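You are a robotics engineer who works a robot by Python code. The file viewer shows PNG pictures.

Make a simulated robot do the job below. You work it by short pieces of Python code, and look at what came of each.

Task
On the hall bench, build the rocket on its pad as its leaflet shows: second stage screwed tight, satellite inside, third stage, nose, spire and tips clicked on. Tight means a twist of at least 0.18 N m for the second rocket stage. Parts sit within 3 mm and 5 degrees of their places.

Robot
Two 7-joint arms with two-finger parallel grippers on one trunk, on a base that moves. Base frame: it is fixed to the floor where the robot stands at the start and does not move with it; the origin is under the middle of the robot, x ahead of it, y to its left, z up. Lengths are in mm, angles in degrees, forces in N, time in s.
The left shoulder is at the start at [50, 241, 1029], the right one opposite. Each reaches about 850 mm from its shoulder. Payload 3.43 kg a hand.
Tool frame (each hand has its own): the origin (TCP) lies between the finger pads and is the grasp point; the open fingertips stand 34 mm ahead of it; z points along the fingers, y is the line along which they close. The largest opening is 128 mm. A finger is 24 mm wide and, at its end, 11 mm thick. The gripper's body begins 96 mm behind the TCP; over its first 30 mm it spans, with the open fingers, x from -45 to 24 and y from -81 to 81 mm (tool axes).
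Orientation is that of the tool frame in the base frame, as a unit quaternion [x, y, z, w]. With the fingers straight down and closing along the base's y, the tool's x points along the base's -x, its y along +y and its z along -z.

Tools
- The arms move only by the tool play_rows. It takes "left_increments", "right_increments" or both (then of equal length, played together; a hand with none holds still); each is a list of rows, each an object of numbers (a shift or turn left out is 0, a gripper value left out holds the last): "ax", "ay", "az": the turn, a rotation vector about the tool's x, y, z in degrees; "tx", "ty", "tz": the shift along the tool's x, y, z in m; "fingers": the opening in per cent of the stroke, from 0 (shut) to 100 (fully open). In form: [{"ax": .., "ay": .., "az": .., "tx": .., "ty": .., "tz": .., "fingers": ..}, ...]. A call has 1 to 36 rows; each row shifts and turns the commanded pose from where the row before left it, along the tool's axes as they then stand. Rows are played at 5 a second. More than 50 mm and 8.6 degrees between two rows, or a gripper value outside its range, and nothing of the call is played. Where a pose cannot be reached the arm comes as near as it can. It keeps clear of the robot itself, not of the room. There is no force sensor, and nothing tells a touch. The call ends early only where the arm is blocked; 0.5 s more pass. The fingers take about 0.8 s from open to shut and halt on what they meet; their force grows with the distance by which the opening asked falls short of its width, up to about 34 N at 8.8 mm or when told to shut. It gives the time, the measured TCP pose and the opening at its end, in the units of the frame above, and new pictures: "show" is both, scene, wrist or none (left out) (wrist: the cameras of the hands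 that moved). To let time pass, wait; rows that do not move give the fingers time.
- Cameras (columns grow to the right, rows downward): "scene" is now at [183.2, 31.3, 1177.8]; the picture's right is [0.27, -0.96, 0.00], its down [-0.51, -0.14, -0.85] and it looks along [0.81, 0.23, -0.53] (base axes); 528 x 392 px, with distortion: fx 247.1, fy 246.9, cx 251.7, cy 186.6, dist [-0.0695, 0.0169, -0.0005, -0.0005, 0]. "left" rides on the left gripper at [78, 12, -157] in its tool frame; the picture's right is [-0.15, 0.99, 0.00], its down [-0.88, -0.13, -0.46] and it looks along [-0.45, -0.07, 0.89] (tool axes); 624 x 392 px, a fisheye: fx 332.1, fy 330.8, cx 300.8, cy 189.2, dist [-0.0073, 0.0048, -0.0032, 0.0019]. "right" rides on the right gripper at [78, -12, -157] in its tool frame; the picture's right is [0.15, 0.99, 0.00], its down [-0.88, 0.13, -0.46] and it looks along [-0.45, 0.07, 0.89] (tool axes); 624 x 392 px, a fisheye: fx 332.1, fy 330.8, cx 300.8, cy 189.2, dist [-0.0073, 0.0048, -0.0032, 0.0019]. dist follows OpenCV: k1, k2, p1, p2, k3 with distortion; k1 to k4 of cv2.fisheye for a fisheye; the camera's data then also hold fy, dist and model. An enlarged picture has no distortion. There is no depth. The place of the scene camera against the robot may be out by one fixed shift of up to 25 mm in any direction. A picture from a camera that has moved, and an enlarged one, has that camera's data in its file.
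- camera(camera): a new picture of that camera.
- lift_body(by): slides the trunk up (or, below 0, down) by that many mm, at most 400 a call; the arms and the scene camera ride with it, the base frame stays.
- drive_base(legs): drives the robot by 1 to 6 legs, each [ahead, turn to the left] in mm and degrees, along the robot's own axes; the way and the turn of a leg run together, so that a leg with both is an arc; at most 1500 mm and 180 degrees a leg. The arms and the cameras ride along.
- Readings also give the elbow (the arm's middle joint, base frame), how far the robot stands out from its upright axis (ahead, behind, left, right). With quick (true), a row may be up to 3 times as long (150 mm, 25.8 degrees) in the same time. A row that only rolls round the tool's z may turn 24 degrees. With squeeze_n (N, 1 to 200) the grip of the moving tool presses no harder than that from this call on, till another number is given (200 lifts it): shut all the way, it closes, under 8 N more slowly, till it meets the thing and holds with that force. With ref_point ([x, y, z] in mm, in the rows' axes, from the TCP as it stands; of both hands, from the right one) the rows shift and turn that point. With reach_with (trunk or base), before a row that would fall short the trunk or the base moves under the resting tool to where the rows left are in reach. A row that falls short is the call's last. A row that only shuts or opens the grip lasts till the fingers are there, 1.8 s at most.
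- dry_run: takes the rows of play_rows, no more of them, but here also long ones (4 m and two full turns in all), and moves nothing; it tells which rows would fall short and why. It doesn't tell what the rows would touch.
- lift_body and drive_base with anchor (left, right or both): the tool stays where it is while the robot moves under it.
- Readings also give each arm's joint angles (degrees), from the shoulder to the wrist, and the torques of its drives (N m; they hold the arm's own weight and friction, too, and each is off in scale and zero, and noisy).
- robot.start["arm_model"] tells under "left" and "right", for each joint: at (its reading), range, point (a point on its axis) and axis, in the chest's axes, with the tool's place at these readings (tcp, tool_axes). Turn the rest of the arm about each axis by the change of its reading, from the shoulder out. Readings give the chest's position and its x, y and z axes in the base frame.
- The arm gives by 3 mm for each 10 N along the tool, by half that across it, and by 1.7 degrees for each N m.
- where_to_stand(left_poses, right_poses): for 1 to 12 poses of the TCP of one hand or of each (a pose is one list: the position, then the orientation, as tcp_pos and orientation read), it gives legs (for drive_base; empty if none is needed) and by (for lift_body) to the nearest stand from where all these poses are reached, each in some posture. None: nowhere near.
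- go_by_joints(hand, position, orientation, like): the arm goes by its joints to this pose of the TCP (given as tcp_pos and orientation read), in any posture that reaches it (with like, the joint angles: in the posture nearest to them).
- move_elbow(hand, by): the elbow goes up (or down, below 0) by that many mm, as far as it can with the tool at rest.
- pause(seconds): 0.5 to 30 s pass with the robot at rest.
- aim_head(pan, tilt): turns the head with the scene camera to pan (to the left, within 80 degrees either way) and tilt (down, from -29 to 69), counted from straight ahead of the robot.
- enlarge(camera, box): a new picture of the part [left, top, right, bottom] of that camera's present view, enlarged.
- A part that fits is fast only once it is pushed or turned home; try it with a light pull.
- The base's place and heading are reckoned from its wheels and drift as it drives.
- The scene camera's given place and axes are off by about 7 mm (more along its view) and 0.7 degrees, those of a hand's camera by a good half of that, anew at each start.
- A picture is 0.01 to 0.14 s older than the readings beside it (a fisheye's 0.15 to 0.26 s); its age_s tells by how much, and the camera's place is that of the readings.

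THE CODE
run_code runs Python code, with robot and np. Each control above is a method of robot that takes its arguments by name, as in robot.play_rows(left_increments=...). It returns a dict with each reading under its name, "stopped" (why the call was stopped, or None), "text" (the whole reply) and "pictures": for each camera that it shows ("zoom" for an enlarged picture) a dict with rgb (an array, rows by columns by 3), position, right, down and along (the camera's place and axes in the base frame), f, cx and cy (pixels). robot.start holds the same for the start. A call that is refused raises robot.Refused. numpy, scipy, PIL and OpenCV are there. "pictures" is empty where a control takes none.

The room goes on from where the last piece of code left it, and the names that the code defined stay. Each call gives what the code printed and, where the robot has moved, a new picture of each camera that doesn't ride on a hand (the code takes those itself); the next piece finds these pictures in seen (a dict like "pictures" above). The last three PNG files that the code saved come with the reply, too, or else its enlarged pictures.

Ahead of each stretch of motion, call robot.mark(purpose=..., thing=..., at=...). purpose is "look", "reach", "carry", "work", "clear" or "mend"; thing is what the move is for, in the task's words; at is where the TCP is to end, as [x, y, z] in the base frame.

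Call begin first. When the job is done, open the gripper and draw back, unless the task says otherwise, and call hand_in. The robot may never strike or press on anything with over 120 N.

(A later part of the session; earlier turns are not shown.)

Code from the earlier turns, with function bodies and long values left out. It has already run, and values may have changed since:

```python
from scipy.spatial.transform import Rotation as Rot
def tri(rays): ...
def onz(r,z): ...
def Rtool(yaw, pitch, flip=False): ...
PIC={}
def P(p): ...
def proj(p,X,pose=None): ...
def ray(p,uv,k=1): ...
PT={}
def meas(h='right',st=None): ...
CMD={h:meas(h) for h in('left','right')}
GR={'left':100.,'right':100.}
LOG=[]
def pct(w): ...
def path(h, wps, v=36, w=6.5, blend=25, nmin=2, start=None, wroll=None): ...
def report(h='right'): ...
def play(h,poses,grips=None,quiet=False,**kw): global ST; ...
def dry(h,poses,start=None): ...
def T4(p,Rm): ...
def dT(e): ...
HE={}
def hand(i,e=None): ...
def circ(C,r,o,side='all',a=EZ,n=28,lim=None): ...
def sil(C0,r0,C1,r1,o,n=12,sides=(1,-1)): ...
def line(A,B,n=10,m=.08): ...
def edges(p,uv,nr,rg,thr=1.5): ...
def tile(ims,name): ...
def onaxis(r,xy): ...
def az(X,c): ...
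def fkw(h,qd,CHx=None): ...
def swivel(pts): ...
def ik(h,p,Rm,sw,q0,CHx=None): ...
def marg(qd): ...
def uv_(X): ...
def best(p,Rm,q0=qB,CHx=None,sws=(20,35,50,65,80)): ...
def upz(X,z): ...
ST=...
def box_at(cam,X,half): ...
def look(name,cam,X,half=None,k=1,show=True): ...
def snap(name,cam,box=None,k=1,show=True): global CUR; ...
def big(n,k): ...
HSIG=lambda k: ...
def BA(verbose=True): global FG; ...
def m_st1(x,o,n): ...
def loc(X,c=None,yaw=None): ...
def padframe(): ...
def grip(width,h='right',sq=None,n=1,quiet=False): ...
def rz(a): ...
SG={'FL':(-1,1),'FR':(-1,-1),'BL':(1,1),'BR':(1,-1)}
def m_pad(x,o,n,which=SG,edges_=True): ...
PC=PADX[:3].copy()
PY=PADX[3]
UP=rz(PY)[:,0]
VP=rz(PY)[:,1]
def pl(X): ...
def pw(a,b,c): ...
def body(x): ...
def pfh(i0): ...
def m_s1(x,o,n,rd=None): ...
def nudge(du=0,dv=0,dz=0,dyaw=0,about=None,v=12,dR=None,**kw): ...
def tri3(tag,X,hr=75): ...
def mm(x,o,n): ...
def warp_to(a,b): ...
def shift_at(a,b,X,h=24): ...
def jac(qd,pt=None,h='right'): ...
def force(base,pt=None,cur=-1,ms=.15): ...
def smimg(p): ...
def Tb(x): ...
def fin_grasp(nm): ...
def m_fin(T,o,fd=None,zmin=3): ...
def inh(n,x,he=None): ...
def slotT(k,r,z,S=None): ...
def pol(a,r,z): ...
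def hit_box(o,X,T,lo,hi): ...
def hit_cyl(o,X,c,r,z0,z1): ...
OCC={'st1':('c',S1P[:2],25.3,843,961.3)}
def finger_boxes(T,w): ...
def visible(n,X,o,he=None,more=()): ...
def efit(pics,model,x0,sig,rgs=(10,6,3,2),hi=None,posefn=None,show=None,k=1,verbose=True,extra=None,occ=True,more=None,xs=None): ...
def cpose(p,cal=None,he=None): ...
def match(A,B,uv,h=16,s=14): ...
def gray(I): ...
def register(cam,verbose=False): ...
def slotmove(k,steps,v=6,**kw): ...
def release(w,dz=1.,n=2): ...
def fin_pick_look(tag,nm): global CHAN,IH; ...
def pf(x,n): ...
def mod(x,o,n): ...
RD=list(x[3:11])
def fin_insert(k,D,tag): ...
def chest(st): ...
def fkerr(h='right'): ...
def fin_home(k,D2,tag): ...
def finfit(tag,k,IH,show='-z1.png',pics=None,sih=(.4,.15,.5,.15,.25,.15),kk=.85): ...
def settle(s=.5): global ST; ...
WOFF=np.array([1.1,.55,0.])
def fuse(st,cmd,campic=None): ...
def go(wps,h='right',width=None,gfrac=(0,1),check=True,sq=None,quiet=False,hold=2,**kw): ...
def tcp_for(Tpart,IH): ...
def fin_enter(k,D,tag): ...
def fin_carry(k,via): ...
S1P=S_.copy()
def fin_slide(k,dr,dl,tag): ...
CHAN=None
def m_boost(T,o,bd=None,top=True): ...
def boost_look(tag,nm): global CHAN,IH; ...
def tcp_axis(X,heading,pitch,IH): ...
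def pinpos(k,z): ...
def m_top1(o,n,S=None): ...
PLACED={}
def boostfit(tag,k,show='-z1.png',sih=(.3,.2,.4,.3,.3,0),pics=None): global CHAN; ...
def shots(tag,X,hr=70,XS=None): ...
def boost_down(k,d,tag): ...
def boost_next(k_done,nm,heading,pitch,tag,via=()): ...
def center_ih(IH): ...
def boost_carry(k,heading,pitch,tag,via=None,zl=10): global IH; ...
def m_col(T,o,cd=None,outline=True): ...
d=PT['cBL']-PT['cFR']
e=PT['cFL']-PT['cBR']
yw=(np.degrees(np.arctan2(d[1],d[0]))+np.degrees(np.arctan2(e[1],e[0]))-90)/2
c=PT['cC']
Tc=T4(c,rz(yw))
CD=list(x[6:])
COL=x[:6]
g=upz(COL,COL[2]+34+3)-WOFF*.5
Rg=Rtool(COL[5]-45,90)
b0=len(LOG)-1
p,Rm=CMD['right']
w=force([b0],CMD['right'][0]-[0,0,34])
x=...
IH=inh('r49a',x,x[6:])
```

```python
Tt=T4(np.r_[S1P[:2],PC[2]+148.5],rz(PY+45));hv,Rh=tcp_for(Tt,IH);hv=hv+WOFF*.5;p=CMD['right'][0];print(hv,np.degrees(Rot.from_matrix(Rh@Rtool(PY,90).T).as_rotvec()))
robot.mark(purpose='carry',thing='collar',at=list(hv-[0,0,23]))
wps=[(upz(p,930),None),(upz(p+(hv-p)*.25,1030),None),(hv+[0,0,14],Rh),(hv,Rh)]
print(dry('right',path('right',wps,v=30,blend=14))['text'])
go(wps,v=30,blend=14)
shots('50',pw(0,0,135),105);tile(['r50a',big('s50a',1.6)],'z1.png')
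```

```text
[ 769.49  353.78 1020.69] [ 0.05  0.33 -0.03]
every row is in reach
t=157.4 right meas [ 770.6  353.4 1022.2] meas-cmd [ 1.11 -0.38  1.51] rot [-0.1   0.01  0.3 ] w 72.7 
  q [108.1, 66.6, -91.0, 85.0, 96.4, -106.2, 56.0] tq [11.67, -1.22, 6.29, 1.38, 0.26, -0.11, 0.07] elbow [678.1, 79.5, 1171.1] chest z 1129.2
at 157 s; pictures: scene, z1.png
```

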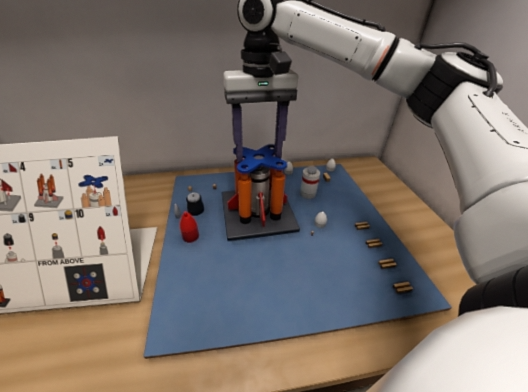

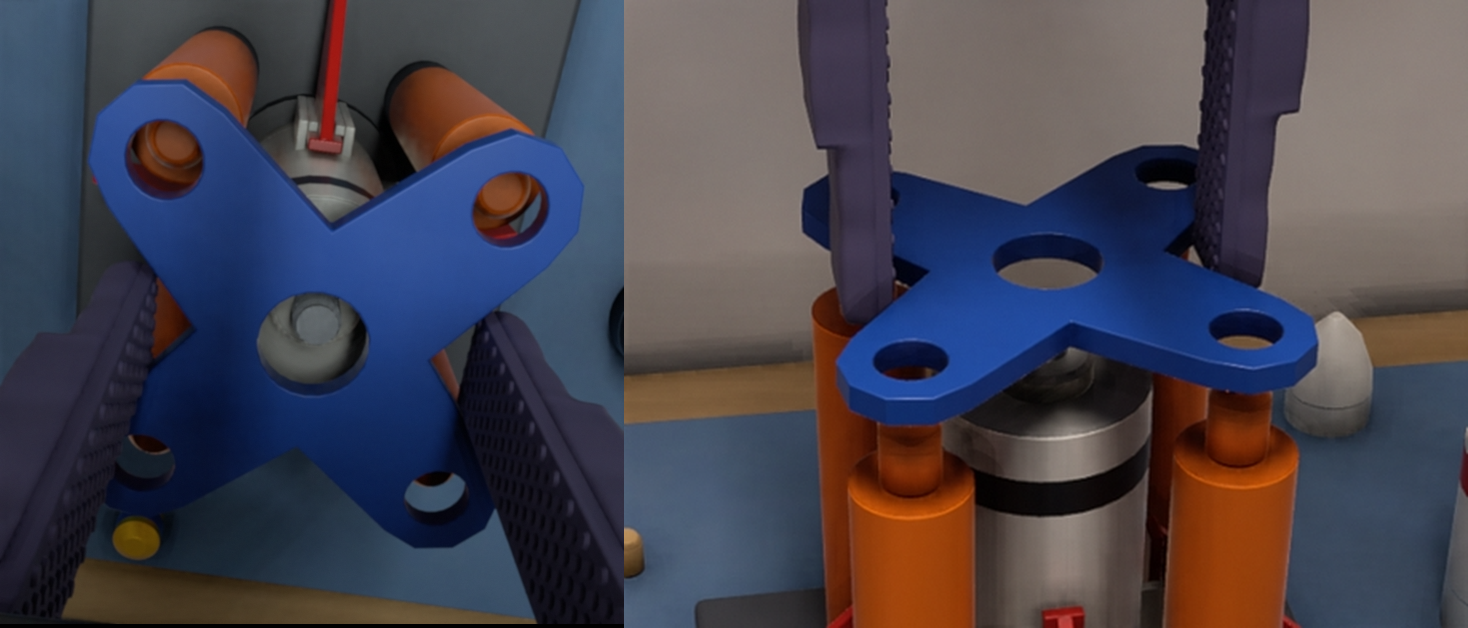

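```python
def colfit(tag,show='z1.png'):
    global CHAN
    CHAN=None;pics=['r%sa'%tag,'s%sa'%tag];hp=P(pics[0])['hp']
    def Tf(x): return hand(hp,x[:6])@IH@dT(x[6:12])
    def mod(x,o,n):
        cs=m_col(Tf(x),o)
        for i,k in enumerate(('FL','FR')):
            B=pinpos(k,0);Tp=pinpos(k,119.5)+UP*x[12+2*i]+VP*x[13+2*i];a=(Tp-B)/np.linalg.norm(Tp-B)
            cs+=[circ(B+a*119.5,13.9,o,'near',a,n=12,lim=(-60,60))]+sil(B+a*60,13.9,B+a*115,13.9,o,n=6)
            cs+=[circ(B+a*21.5,13.9,o,'near',a,n=10),circ(B+a*x[16],5.,o,'all',a,n=12)] if n[0]=='r' else sil(B+a*122,6.9,B+a*131,6.9,o,n=5)
        W=lambda z:np.r_[S1P[:2],PC[2]+z]
        return cs+([circ(W(x[17]),5.,o,'all',n=12)] if n[0]=='r' else [circ(W(z),26.3,o,'near',n=12,lim=(-40,40)) for z in RD[4:7]])
    x=efit(pics,mod,np.r_[np.zeros(16),138,139.3],[1,1,1,.2,.2,.2,.3,.3,.4,.4,.4,.3,.7,.7,.7,.7,1,1],rgs=(10,7,5,3,2),hi=0,show=show,k=1.25,verbose=1)
    T=Tf(x);print('collar top',pl(T[:3,3])-pl(S1P[:3]),'rot',np.degrees(Rot.from_matrix(rz(-PY)@T[:3,:3]@rz(-45)).as_rotvec()),'booster tops off',x[12:16],'heights',x[16:],'he',x[:6],'ih',x[6:12]);return T,x
T_,x=colfit('50')
```

```text
['r50a:199/224 0.50', 's50a:220/235 0.43']
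collar top [  0.65  -0.67 149.42] rot [-0.07 -0.02  0.3 ] booster tops off [-0.26  0.38 -0.74 -0.04] heights [138.81 139.34] he [-0.86 -0.39 -0.37  0.03 -0.15  0.08] ih [ 0.09  0.08  0.02 -0.03  0.05 -0.09]
at 157 s; pictures: z1.png
```

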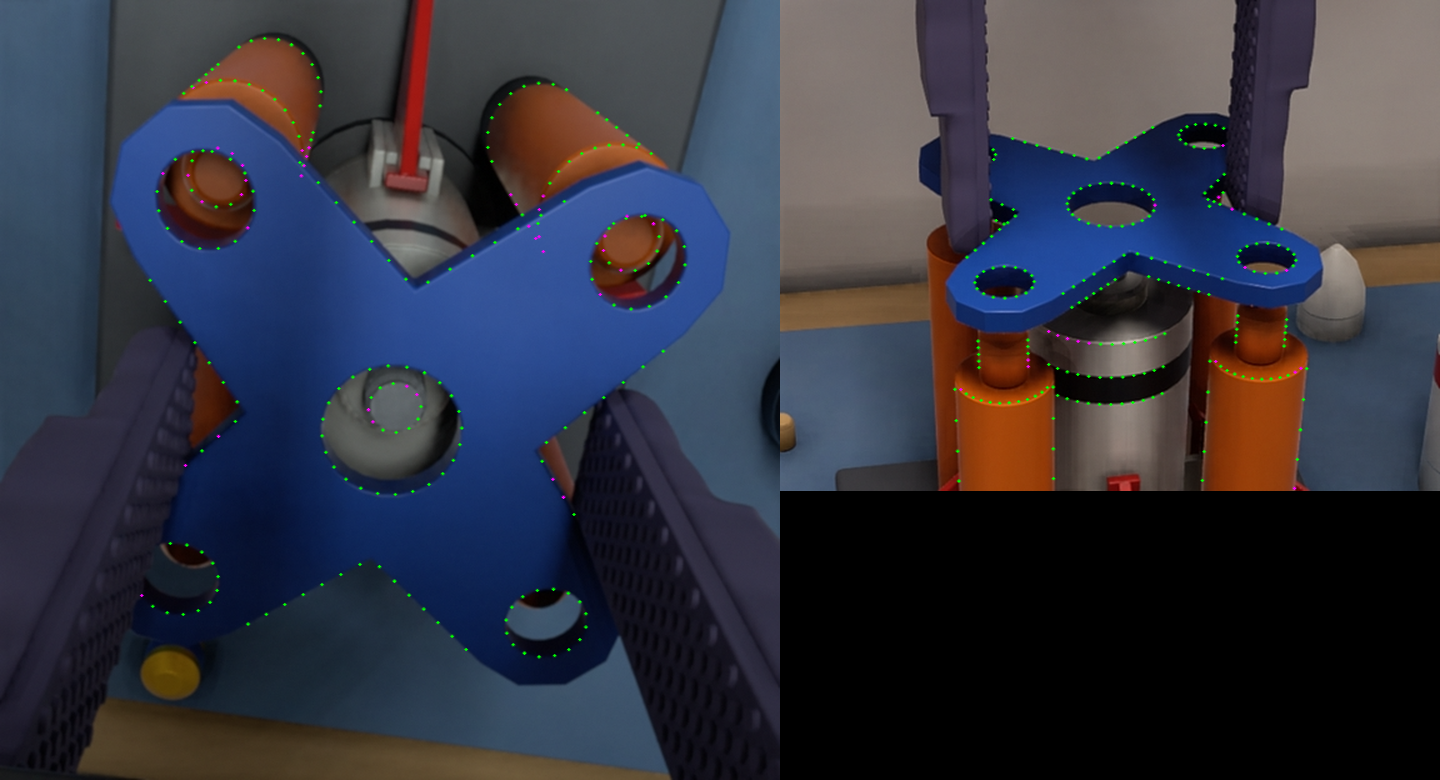

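```python
b0=len(LOG)-1;nudge(-1.0,.5,-11,-.3,v=4,hold=1);w=force([b0],pw(0,0,135))
if w[2]<4:
    nudge(0,0,-9,v=5,hold=1);w=force([b0],pw(0,0,125))
    if w[2]<4: nudge(0,0,-5,v=3);w=force([b0],pw(0,0,122))
shots('51',pw(0,0,125),105);T_,x=colfit('51')
```

```text
t=158.7 right meas [ 769.   352.3 1009.5] meas-cmd [ 0.62 -1.64 -0.19] rot [-0.23  0.11  0.13] w 72.7 
  q [106.7, 67.4, -91.2, 86.4, 96.1, -104.7, 57.0] tq [11.02, -1.87, 6.29, 1.02, 0.37, -0.13, -0.01] elbow [680.5, 75.3, 1168.8] chest z 1129.2 
force on hand (u,v,z) N [-0.21 -0.32  0.65] moment [ 0.03 -0.11 -0.06] dtq [-0.65 -0.65  0.   -0.36  0.11 -0.02 -0.08]
t=159.9 right meas [ 768.1  353.3 1000.5] meas-cmd [-0.28 -0.64 -0.19] rot [-0.23  0.11  0.13] w 72.7 
  q [105.7, 67.7, -91.4, 87.1, 95.7, -103.6, 57.2] tq [10.74, -1.44, 6.23, 0.98, 0.37, -0.13, -0.03] elbow [678.6, 76.7, 1165.0] chest z 1129.2 
force on hand (u,v,z) N [-0.27  0.01  1.19] moment [-0.04 -0.12 -0.07] dtq [-0.93 -0.22 -0.06 -0.4   0.11 -0.02 -0.1 ]
t=161.0 right meas [769.9 353.8 998.9] meas-cmd [ 1.52 -0.14  3.21] rot [ 0.16 -0.18  0.13] w 72.7 
  q [105.4, 68.0, -91.4, 87.5, 95.4, -103.0, 57.3] tq [9.48, -1.13, 4.83, 1.26, 0.35, -0.06, 0.0] elbow [680.9, 78.3, 1162.8] chest z 1129.3 
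force on hand (u,v,z) N [-0.22 -0.16  5.07] moment [-0.04 -0.07 -0.05] dtq [-2.19  0.09 -1.46 -0.12  0.09  0.05 -0.07]
['r51a:165/201 0.55', 's51a:184/208 0.50']
collar top [ -0.63   0.17 126.1 ] rot [-0.05 -0.28 -0.25] booster tops off [-0.66  0.18 -0.94  0.07] heights [139.22 139.86] he [-0.81 -0.21  0.47 -0.03 -0.13  0.  ] ih [-0.    0.1  -0.01 -0.03  0.05 -0.1 ]
at 161 s; pictures: scene, z1.png
```

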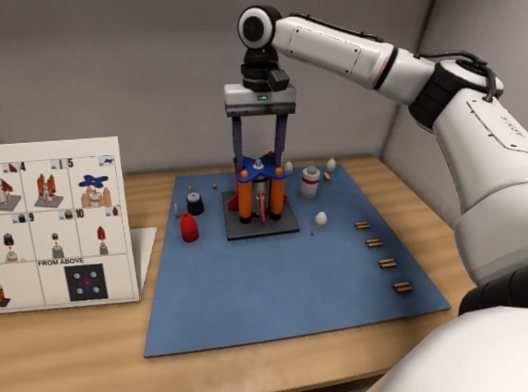

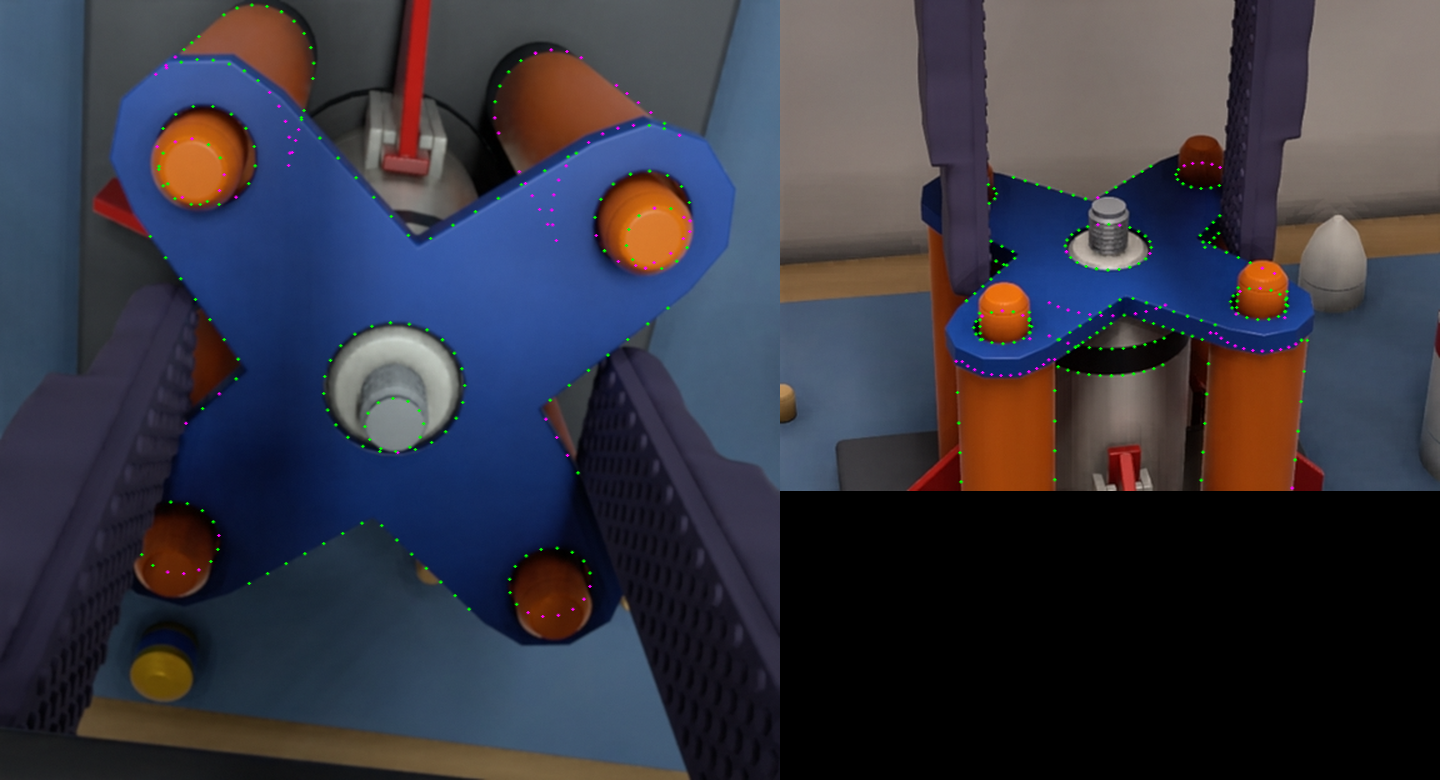

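```python
HE[PIC['r51a']['hp']]=x[:6];COLT=T_.copy()
def m_disc(x,o,n): return [circ(x[:3],x[3],o,'all',n=20)]
TOP={}
for k,uv,z,r0 in(('FR',(192,170),139.5,4.9),('FL',(657,234),139.5,4.9),('th',(395,425),139.9,5.)):
    X=onz(ray('r51a',uv,1.25),PC[2]+z);y=efit(['r51a'],m_disc,[*X,r0],[1,1,0,.5],rgs=(3,2),occ=False,verbose=False);TOP[k]=y[:3];print(k,pl(X),pl(y[:3]),y[3])
for k,uv in(('FL',(1004-780,293)),('FR',(1262-780,271)),('th',(1109-780,205))):
    X,e=tri([ray('s51a',uv,1.25),ray('r51a',proj('r51a',TOP[k])[0])]);print(k,pl(X),np.round(e,2))
print('collar',pl(COLT[:3,3]))
look('s51b','scene',pw(53,-157,30),show=False)
S2D=[20.,14.,48.,59.,70.,12.,83.]
def m_s2(T,o,sd=None):
    r,z0,z1,z2,H,rb,hb=S2D if sd is None else sd;a=T[:3,2];W=lambda z:T[:3,3]+a*z
    return [circ(W(0),r,o,'near',a,n=18),circ(W(z1),r+.2,o,'near',a,n=18),circ(W(z2),r+.2,o,'near',a,n=18),circ(W(H),r,o,'all',a,n=30),circ(W(hb),rb-.8,o,'far',a,n=10,lim=(120,240))]+sil(W(2),r,W(z1-1),r,o,n=8)+sil(W(H+2),rb,W(hb-2),rb,o,n=4)
x=efit(['s51b','s3b','r5d','r4d'][:3],lambda x,o,n:m_s2(Tb(np.r_[x[:3],0,0,0]),o,x[3:]),[*PT['s2t'][:2],830.7]+S2D,[2,2,.3,2,0,6,6,6,2,3],rgs=(18,12,8,5,3,2),occ=False,show='z1.png',k=.9);S2D=list(x[3:]);S2=x[:3];print(pl(S2))
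```

```text
FR [-38.16 -36.52 139.5 ] [-37.98 -36.8  139.5 ] 4.889252257706916
FL [-38.24  36.61 139.5 ] [-37.53  36.71 139.5 ] 5.033106484021954
th [  0.13   0.58 139.9 ] [  0.11   0.48 139.9 ] 4.928772092658361
FL [-37.09  37.1  137.2 ] [0.3 0.3]
FR [-37.17 -36.78 136.59] [0.39 0.39]
th [  0.06   0.43 139.93] [0.06 0.06]
collar [ -0.5    0.56 126.1 ]
fit [866.8  224.98 829.95  22.07  14.    49.77  61.33  74.    12.    86.05] 
 sd [0.05 0.04 0.15 0.04 0.   0.18 0.17 0.18 0.07 0.21] ['s51b:112/114 0.43', 's3b:112/112 0.34', 'r5d:107/116 0.53']
[  50.35 -152.78  -13.26]
at 161 s; pictures: z1.png
```

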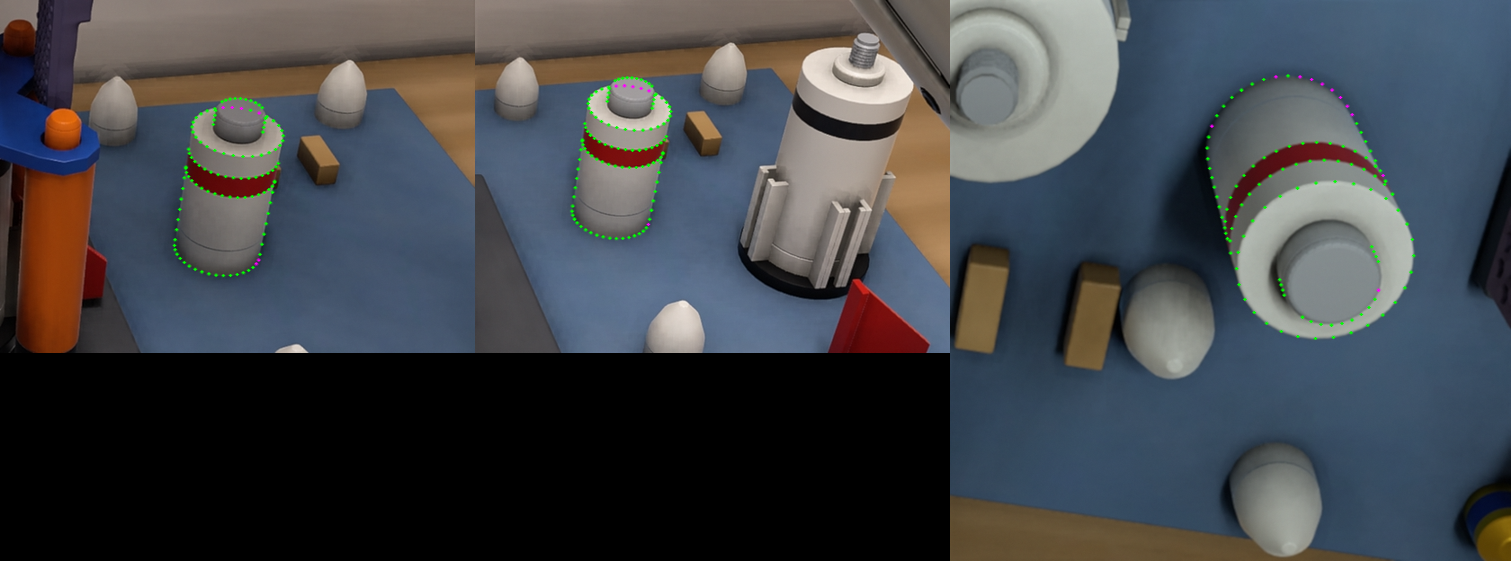

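```python
p=CMD['right'][0];robot.mark(purpose='clear',thing='collar',at=list(upz(p,1035)))
release(82,1.5)
g=upz(S2,900)-WOFF*.5;Rg=Rtool(212,90);robot.mark(purpose='reach',thing='second stage',at=list(g))
go([(upz(p,1036),None),(upz(p+(g-p)*.5,1036),Rtool(100,90)),(upz(g,1000),Rtool(180,90)),(upz(g,960),Rg),(g,None)],width=60,gfrac=(.3,.7),blend=12,w=8)
CHAN=None;look('r52a','right',g-[0,0,25],80,show=False);look('s52a','scene',g-[0,0,25],show=False);register('scene')
x=efit(['r52a','s52a'],lambda x,o,n:m_s2(Tb(x),o),np.r_[S2,0,0,0,[0]*6],[.5,.5,.4,.1,.1,0,1.,1.,1.,.2,.2,.2],rgs=(20,14,8,5,3,2),hi=6,show='z1.png',verbose=1,k=.9)
IH=inh('r52a',x,x[6:]);print(IH,x)
```

```text
t=168.7 right meas [865.9 222.4 901. ] meas-cmd [-0.35 -2.3   1.  ] rot [-0.25  0.05 -0.06] w 60.8 
  q [94.1, 82.1, -93.3, 77.0, 90.3, -91.2, -161.3] tq [9.0, 0.87, 6.3, 1.88, 0.27, -0.1, 0.05] elbow [662.3, 5.3, 1131.5] chest z 1127.9 
['r52a:103/116 0.43', 's52a:89/93 0.39']
[[ 0.85  0.53 -0.    0.25]
 [ 0.53 -0.85  0.   -1.59]
 [ 0.   -0.   -1.   71.05]
 [ 0.    0.    0.    1.  ]] [866.73 224.93 829.9   -0.01   0.03   0.    -0.07   0.06   0.79   0.07  -0.11   0.  ]
at 169 s; pictures: scene, z1.png
```

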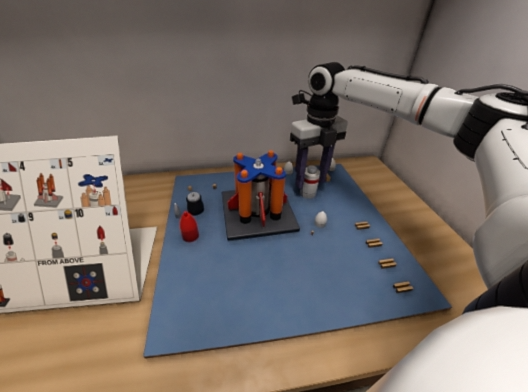

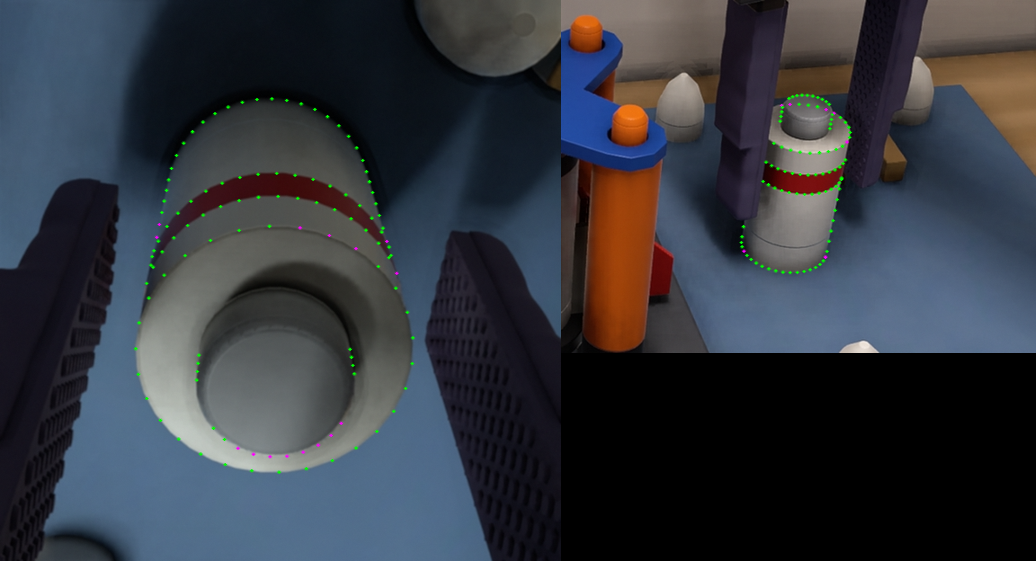

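```python
def close_on(dy,sq=22,dx=0):
    p,Rm=CMD['right'];p2=p+Rm@[dx,dy,0];return play('right',[(p2,Rm),(p2,Rm)],[None,0],squeeze_n=sq)
close_on(-1.3,20);IH=center_ih(IH)
TH=pw(.1,.45,139.9)
hv,Rh=tcp_axis(TH+[0,0,3.5],228,90,IH);hv=hv+WOFF*.5;p=CMD['right'][0]
robot.mark(purpose='carry',thing='second stage',at=list(hv-[0,0,5]))
go([(upz(p,1000),None),(upz(p+(hv-p)*.15,hv[2]+14),None),(hv+[0,0,14],Rh),(hv,Rh)],v=30,blend=12)
shots('53',pw(0,0,150),95,pw(0,0,165));tile(['r53a',big('s53a',1.6)],'z1.png')
```

```text
t=170.0 right meas [866.8 225.6 900.7] meas-cmd [ 1.24 -0.21  0.7 ] rot [-0.17  0.19 -0.06] w 43.0 
  q [94.1, 82.0, -93.2, 77.0, 90.3, -91.2, -161.1] tq [8.63, 0.31, 6.02, 1.4, 0.26, -0.11, 0.01] elbow [661.2, 4.5, 1130.5] chest z 1127.9 
t=173.1 right meas [ 772.4  354.9 1060.4] meas-cmd [3.09 1.37 2.74] rot [0.03 0.24 0.26] w 43.2 
  q [113.0, 64.0, -91.1, 81.2, 97.6, -110.9, -153.9] tq [12.01, -2.03, 5.97, 0.86, 0.26, -0.13, 0.02] elbow [677.7, 87.3, 1183.5] chest z 1125.3
at 173 s; pictures: scene, z1.png
```

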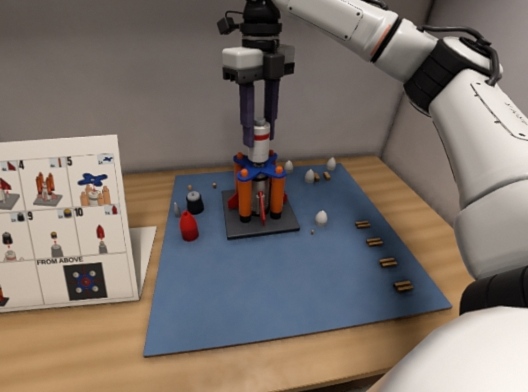

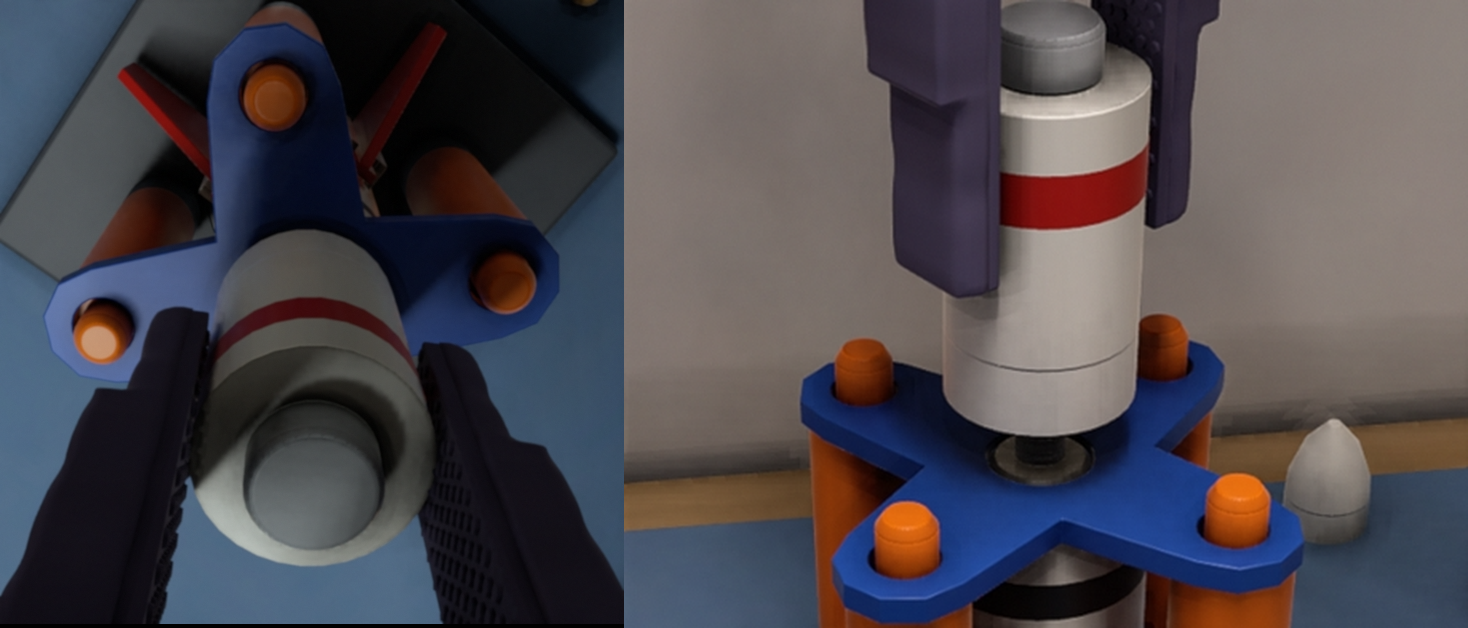

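```python
def m_colref(T,o,holes=True):
    Rr,rh,rc,rw,xa,ya,th=CD;W=lambda *p:T[:3,3]+T[:3,:3]@np.array(p,float);a=T[:3,2];cs=[];oc=T[:3,:3].T@(o-T[:3,3])
    for k in range(4):
        Rk=rz(90*k)
        if holes: cs.append(circ(W(*Rk@[Rr,0,0]),rh,o,'near',a,n=8))
        for g in(1,-1):
            A=Rk@[rw*.7071,g*rw*.7071,0];B=Rk@[xa,g*ya,0];nrm=Rk@[.1,g,0];cs.append(line(W(*A),W(*B),7))
            if (oc-A)@nrm>.45*oc[2]: cs.append(line(W(*A-[0,0,th]),W(*B-[0,0,th]),7,.2))
    return cs
for k in SG: OCC['pin'+k]=('c',pinpos(k,0),6.5,960,980)
OCC['colc']=('c',S1P[:2],26,961,968.5)
def topfit(tag,pmodel,target,rocc,show='z1.png',sih=(.3,.2,.4,.3,.3,0),ref=None,kk=1.2,scol=(.3,.3,.1,.1,.1,.3),pics=None):
    global CHAN
    CHAN=None;pics=pics or ['r%sa'%tag,'s%sa'%tag];hp=P(pics[0])['hp']
    def Tf(x): return hand(hp,x[:6])@IH@dT(x[6:12])
    def mod(x,o,n): return pmodel(Tf(x),o)+m_colref(COLT@dT(x[12:18]),o,holes=len(TIPS)==0)+(ref(x,o,n) if ref else [])
    def more(x,n): T=Tf(x);return [('c',T[:3,3]+T[:3,2]*(a+b)/2,r,T[2,3]+a,T[2,3]+b) for r,a,b in rocc]
    x=efit(pics,mod,np.zeros(18),[1.,1.,1.,.2,.2,.2,*sih,*scol],rgs=(16,11,7,5,3,2),hi=0,show=show,k=kk,verbose=1,more=more)
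    T=Tf(x);d=pl(T[:3,3])-pl(target);tilt=np.degrees([T[:3,2]@UP,T[:3,2]@VP]);Tc=COLT@dT(x[12:18])
    print('foot - target (u,v,z)',d,'lean',tilt,'| he',x[:6],'ih',x[6:11],'collar',pl(Tc[:3,3]),x[17].round(2));topfit.x=x;return d,T
TIPS={}
register('scene',1)
d,T_=topfit('53',m_s2,TH,[(21,.5,73.3),(11.3,73,85.3)])
```

```text
scene reg [ 0.01 -0.04 -2.83  0.    0.    0.  ] 7 [ 0.26  0.17 -0.05 -0.14 -0.16  0.06 -0.28  0.15  0.19 -0.1   0.01  0.01 -0.   -0.18]
['r53a:134/156 0.49', 's53a:169/171 0.43']
foot - target (u,v,z) [1.47 0.39 3.69] lean [ 0.28 -0.3 ] | he [-0.54  0.03 -0.43 -0.    0.07 -0.07] ih [ 0.14 -0.25 -0.34 -0.13  0.1 ] collar [ -0.74   0.66 126.08] 0.0
at 173 s; pictures: z1.png
```

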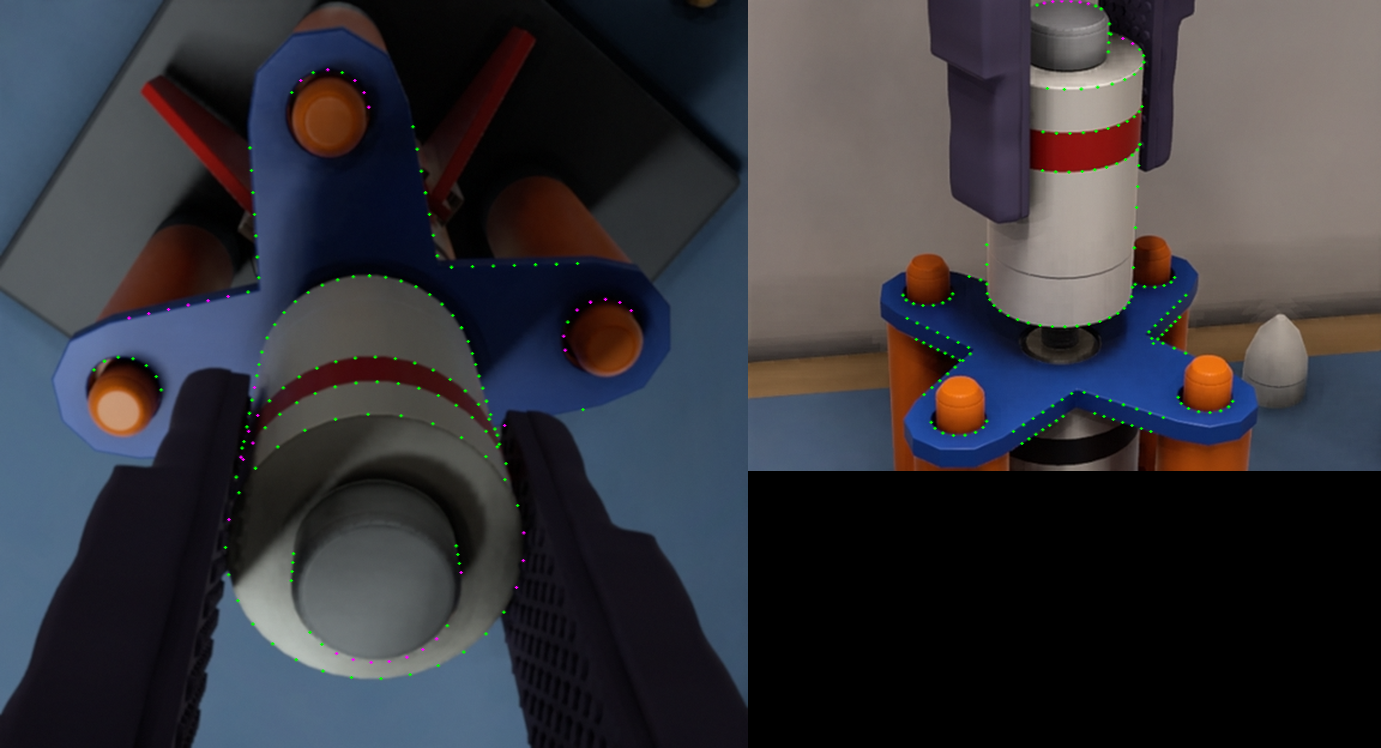

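```python
S2OCC=[(21,.5,73.3),(11.3,73,85.3)]
b0=len(LOG)-1;B2=b0
p,Rm=CMD['right'];p1=p-UP*d[0]-VP*d[1]
go([(p1-[0,0,2],None),(p1-[0,0,d[2]+3.5],None)],v=2.5,check=False,blend=1);w=force([b0],TH)
shots('54',pw(0,0,150),95,pw(0,0,165));d,T_=topfit('54',m_s2,TH,S2OCC,kk=1)
```

```text
t=174.6 right meas [ 769.   351.4 1051.3] meas-cmd [ 0.95 -1.29  0.83] rot [0.03 0.24 0.16] w 43.2 
  q [112.2, 64.9, -91.1, 82.7, 97.5, -110.0, -153.3] tq [11.58, -2.63, 6.05, 1.06, 0.29, -0.11, 0.02] elbow [677.7, 84.1, 1183.1] chest z 1125.3 
force on hand (u,v,z) N [ 0.2  -0.55  0.47] moment [ 0.1   0.03 -0.01] dtq [-0.43 -0.6   0.08  0.2   0.03  0.02  0.  ]
['r54a:140/158 0.50', 's54a:173/176 0.45']
foot - target (u,v,z) [-0.84 -0.34 -3.88] lean [ 0.18 -0.3 ] | he [-0.75  0.24 -0.03 -0.04  0.05 -0.12] ih [ 0.13 -0.27 -0.35 -0.13  0.11] collar [ -0.78   0.64 126.08] 0.01
at 175 s; pictures: scene, z1.png
```

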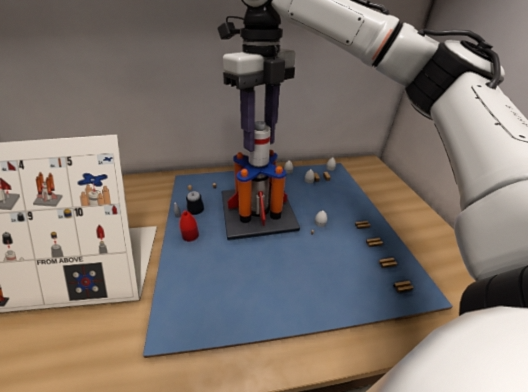

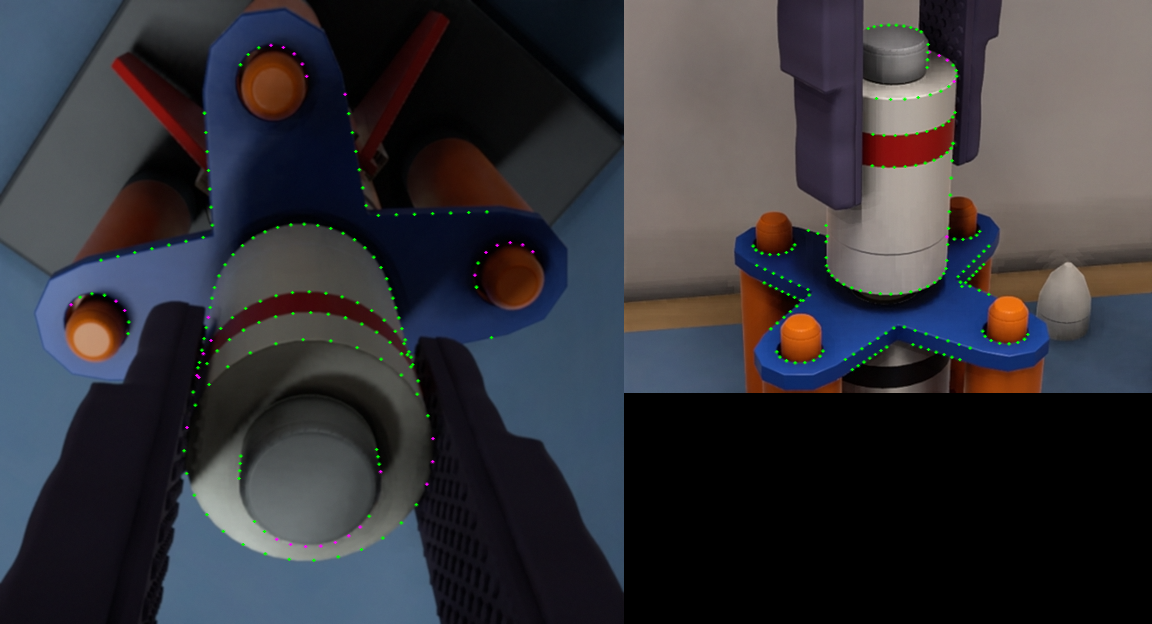

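```python
nudge(.6,.25,-3.5,v=2);w=force([B2],TH)
if w[2]<2.5: nudge(0,0,-2.5,v=2);w=force([B2],TH)
def s2look(tag,show='z1.png'):
    global d,T_
    look('r%sa'%tag,'right',pw(0,0,150),95,show=False);look('s%sa'%tag,'scene',pw(0,0,165),show=False);register('scene');d,T_=topfit(tag,m_s2,TH,S2OCC,kk=1,show=show);print('gap to collar',d[2]+139.9-126.1)
s2look('55')
```

```text
t=175.7 right meas [ 769.2  353.7 1047.5] meas-cmd [0.66 0.58 0.53] rot [0.08 0.13 0.16] w 43.2 
  q [111.8, 65.0, -91.2, 83.0, 97.3, -109.6, -153.2] tq [11.28, -2.27, 5.79, 1.02, 0.23, -0.02, 0.03] elbow [676.6, 87.3, 1179.5] chest z 1125.3 
force on hand (u,v,z) N [-0.15 -0.5   1.46] moment [0.05 0.03 0.  ] dtq [-0.73 -0.24 -0.18  0.16 -0.03  0.11  0.01]
t=176.8 right meas [ 768.8  353.8 1046.1] meas-cmd [0.26 0.68 1.63] rot [-0.02  0.08  0.16] w 43.2 
  q [111.7, 65.0, -91.1, 83.2, 97.2, -109.5, -153.1] tq [8.9, -1.88, 4.31, 1.35, 0.38, 0.05, 0.04] elbow [676.6, 87.3, 1179.5] chest z 1125.3 
force on hand (u,v,z) N [ 0.23 -0.92  7.13] moment [0.03 0.04 0.01] dtq [-3.11  0.15 -1.66  0.49  0.12  0.18  0.02]
['r55a:139/157 0.51', 's55a:172/175 0.48']
foot - target (u,v,z) [-0.61  0.1  -7.99] lean [ 0.   -0.03] | he [-1.07  0.23  0.7  -0.09  0.02 -0.14] ih [ 0.13 -0.24 -0.31 -0.1   0.09] collar [ -0.96   0.65 126.04] 0.24
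gap to collar 5.810979857079076
at 177 s; pictures: scene, z1.png
```

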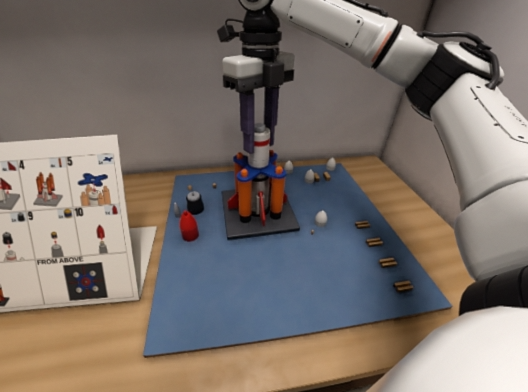

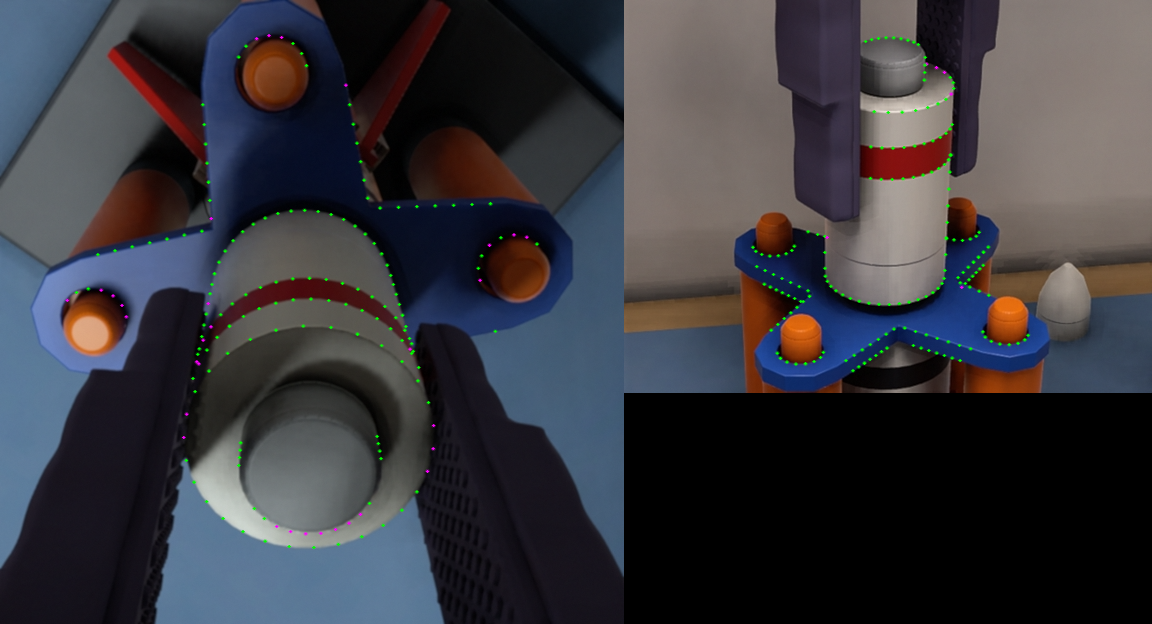

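```python
def twist(deg,feed,step=15,sq=None,hold=2,fingers=None,quiet=False):
    global ST
    n=int(np.ceil(abs(deg)/step));p,Rm=CMD['right']
    def mk(n): return [(p+Rm[:,2]*feed*(i+1)/n,Rm@rz(deg*(i+1)/n)) for i in range(n)]
    def rows(n): return [dict(az=deg/n,**({'tz':feed/n/1000} if feed else {}),**({'fingers':pct(fingers)} if fingers is not None else {})) for i in range(n)]+[{'az':0.}]*hold
    try: ST=robot.play_rows(right_increments=rows(n),**({'squeeze_n':sq} if sq else {}))
    except robot.Refused as e:
        print('refused:',e);n=int(np.ceil(abs(deg)/8.5));ST=robot.play_rows(right_increments=rows(n),**({'squeeze_n':sq} if sq else {}))
    CMD['right']=mk(n)[-1];LOG.append(('right',CMD['right'],meas(),ST['right_joint angles'],ST['right_joint torques']))
    if fingers is not None: GR['right']=pct(fingers)
    if ST['stopped']: print(ST['text'])
    if not quiet: report()
robot.mark(purpose='work',thing='second stage',at=list(CMD['right'][0]-[0,0,6]))
twist(150,.5);w=force([B2],TH);s2look('56')
```

```text
t=179.3 right meas [ 768.1  352.7 1046.2] meas-cmd [-0.44 -0.42  2.23] rot [ 0.09 -0.11 -0.02] w 43.2 
  q [114.3, 65.4, -95.3, 83.9, 98.4, -107.5, -3.0] tq [9.77, -1.67, 4.15, 1.56, 0.49, -0.75, 0.07] elbow [675.5, 85.3, 1184.4] chest z 1128.5 
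force on hand (u,v,z) N [2.17 0.83 4.79] moment [0.1  0.07 0.03] dtq [-2.24  0.36 -1.82  0.7   0.23 -0.62  0.05]
['r56a:145/169 0.48', 's56a:157/161 0.50']
foot - target (u,v,z) [-0.54 -0.11 -8.73] lean [-0.17  0.12] | he [-0.49  0.03  0.2  -0.16 -0.04  0.45] ih [ 0.19 -0.21 -0.23 -0.12  0.01] collar [ -0.69   0.32 126.1 ] -0.32
gap to collar 5.067858831591423
at 179 s; pictures: scene, z1.png
```

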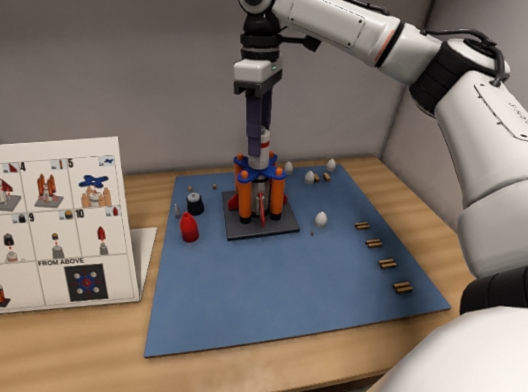

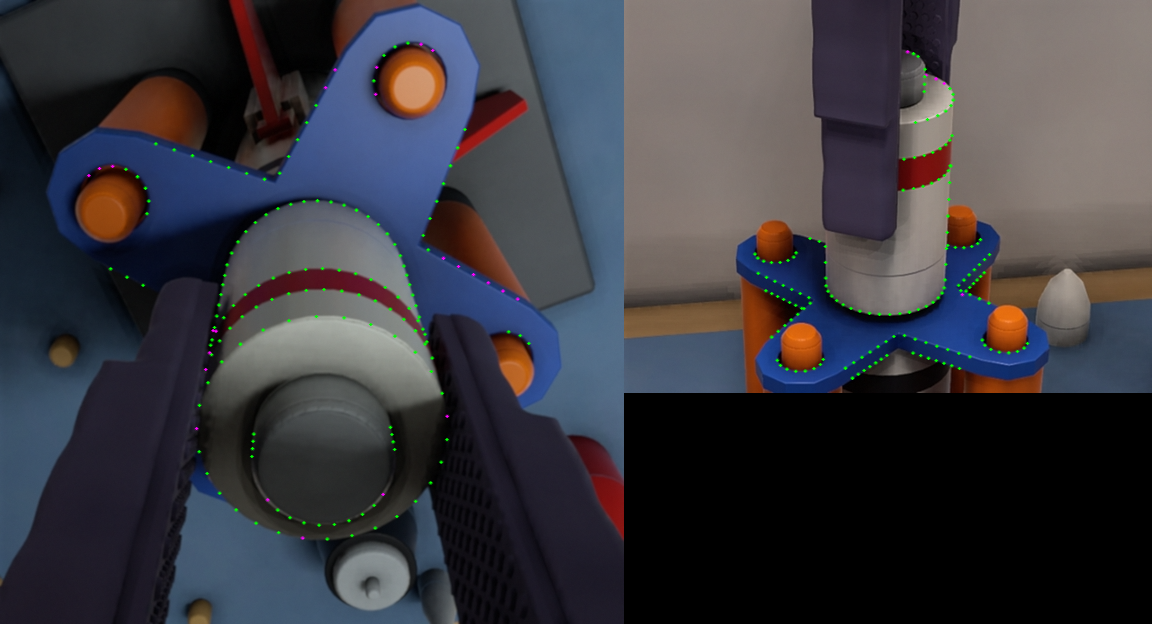

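```python
twist(165,.9);w=force([B2],TH);s2look('57')
```

```text
t=182.2 right meas [ 768.4  352.9 1045.2] meas-cmd [-0.14 -0.22  2.13] rot [-0.14 -0.02 -0.08] w 43.2 
  q [117.8, 65.0, -100.3, 83.6, 99.9, -106.2, 161.8] tq [8.5, -2.81, 3.99, 1.54, 0.63, -0.09, 0.07] elbow [675.3, 81.4, 1193.7] chest z 1128.9 
force on hand (u,v,z) N [ 1.13 -1.64  7.55] moment [0.17 0.02 0.03] dtq [-3.51 -0.78 -1.98  0.68  0.37  0.04  0.05]
['r57a:140/155 0.47', 's57a:170/172 0.47']
foot - target (u,v,z) [-0.8   0.03 -9.38] lean [ 0.1  -0.08] | he [-0.96  0.39  0.07  0.07  0.15  0.14] ih [ 0.16 -0.18 -0.22 -0.06  0.06] collar [ -0.57   0.2  126.11] -0.11
gap to collar 4.423770774828711
at 182 s; pictures: scene, z1.png
```

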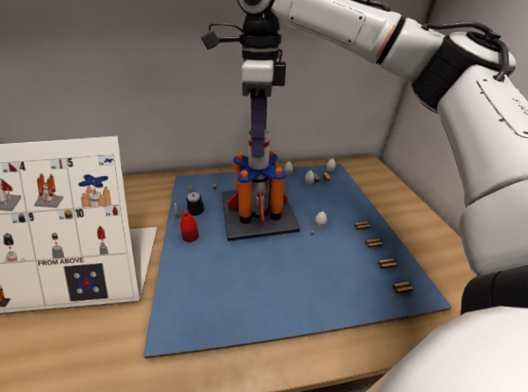

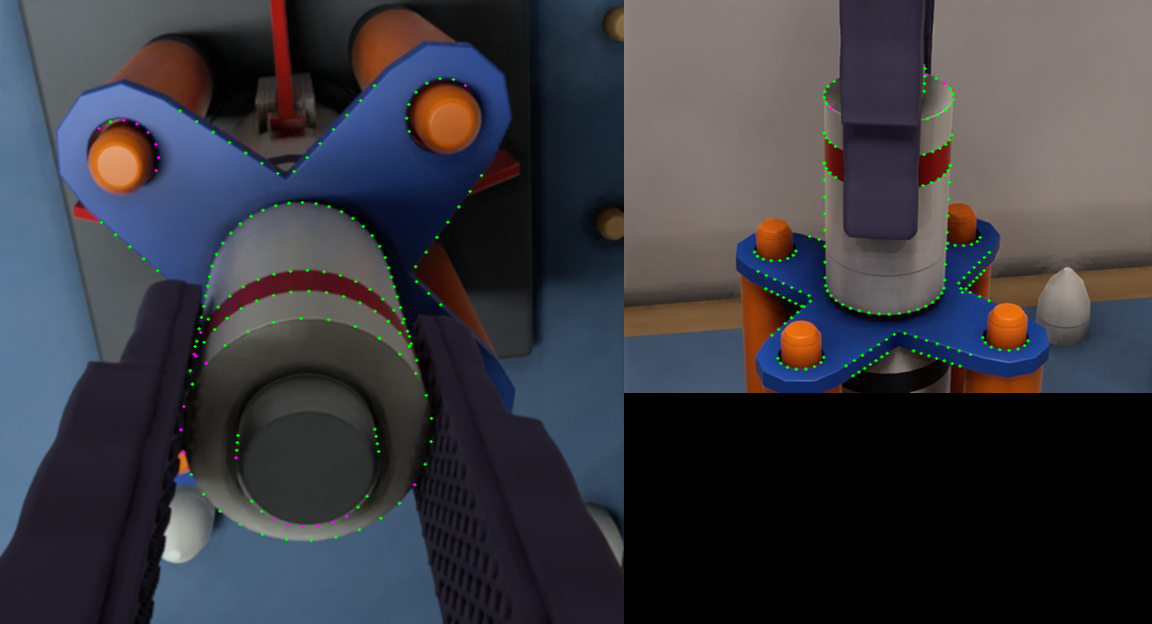

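```python
def regrip(deg,sq,dz=0,du=0,dv=0):
    global IH
    if dz or du or dv: nudge(du,dv,dz,hold=0,quiet=True,nmin=1)
    grip(54,quiet=True);twist(-deg,0,step=23.5,hold=0,quiet=True);grip(0,sq=sq,quiet=True)
def s2look(tag,show='z1.png'):
    global d,T_,IH
    look('r%sa'%tag,'right',pw(0,0,150),95,show=False);look('s%sa'%tag,'scene',pw(0,0,165),show=False);register('scene');d,T_=topfit(tag,m_s2,TH,S2OCC,kk=1,show=show,sih=(.5,.2,1,.3,.3,0))
    IH=IH@dT(topfit.x[6:12]);print('gap to collar',d[2]+139.9-126.1)
regrip(325,16,dz=1.6,du=.2,dv=-.2);B3=len(LOG)-1;report()
twist(325,1.7,step=20);force([B2],TH);s2look('58',None)
if d[2]+13.8>2.3:
    regrip(325,16,dz=.3);twist(325,1.7,step=20);force([B2],TH);s2look('59')
```

```text
t=188.6 right meas [ 769.6  353.1 1044.1] meas-cmd [ 0.81  0.1  -0.57] rot [-0.19  0.12 -0.1 ] w 42.3 
  q [110.8, 65.2, -90.2, 83.5, 96.9, -109.7, -162.7] tq [11.35, -2.34, 5.9, 1.34, 0.2, -0.1, 0.04] elbow [676.7, 87.7, 1175.9] chest z 1126.1 
t=192.5 right meas [ 769.8  353.  1043.4] meas-cmd [1.01 0.   0.43] rot [ 0.02 -0.02 -0.08] w 42.3 
  q [116.6, 65.3, -98.8, 84.0, 99.4, -106.5, 162.0] tq [11.43, -2.54, 5.88, 1.13, 0.26, -0.35, 0.07] elbow [672.8, 79.3, 1190.7] chest z 1128.3 
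force on hand (u,v,z) N [ 0.69 -0.02  0.5 ] moment [0.13 0.05 0.03] dtq [-0.58 -0.51 -0.09  0.27  0.   -0.22  0.05]
['r58a:137/155 0.48', 's58a:166/169 0.47']
foot - target (u,v,z) [ -0.85   0.1  -10.92] lean [ 0.08 -0.04] | he [-1.34  0.07 -0.04  0.03  0.14  0.15] ih [-0.04 -0.11  0.08  0.   -0.01] collar [ -0.5    0.38 126.1 ] -0.11
gap to collar 2.875602856792568
t=203.6 right meas [ 769.5  353.8 1042.9] meas-cmd [0.71 0.8  1.33] rot [-0.14 -0.02 -0.  ] w 42.8 
  q [117.2, 65.2, -99.5, 83.8, 99.7, -106.3, 161.8] tq [12.82, -4.04, 6.79, 0.5, 0.18, -0.15, -0.01] elbow [675.4, 81.3, 1191.7] chest z 1125.8 
force on hand (u,v,z) N [-0.38 -0.8  -2.96] moment [ 0.23 -0.04 -0.03] dtq [ 0.81 -2.01  0.82 -0.36 -0.08 -0.02 -0.03]
['r59a:132/154 0.55', 's59a:162/173 0.54']
foot - target (u,v,z) [  0.42  -0.37 -12.06] lean [ 0.13 -0.08] | he [-0.22  0.46 -0.49  0.19  0.1  -0.2 ] ih [ 0.72 -0.04  0.29 -0.08 -0.14] collar [  0.82  -0.01 126.38] 0.5
gap to collar 1.7442273171917009
at 204 s; pictures: scene, z1.png
```

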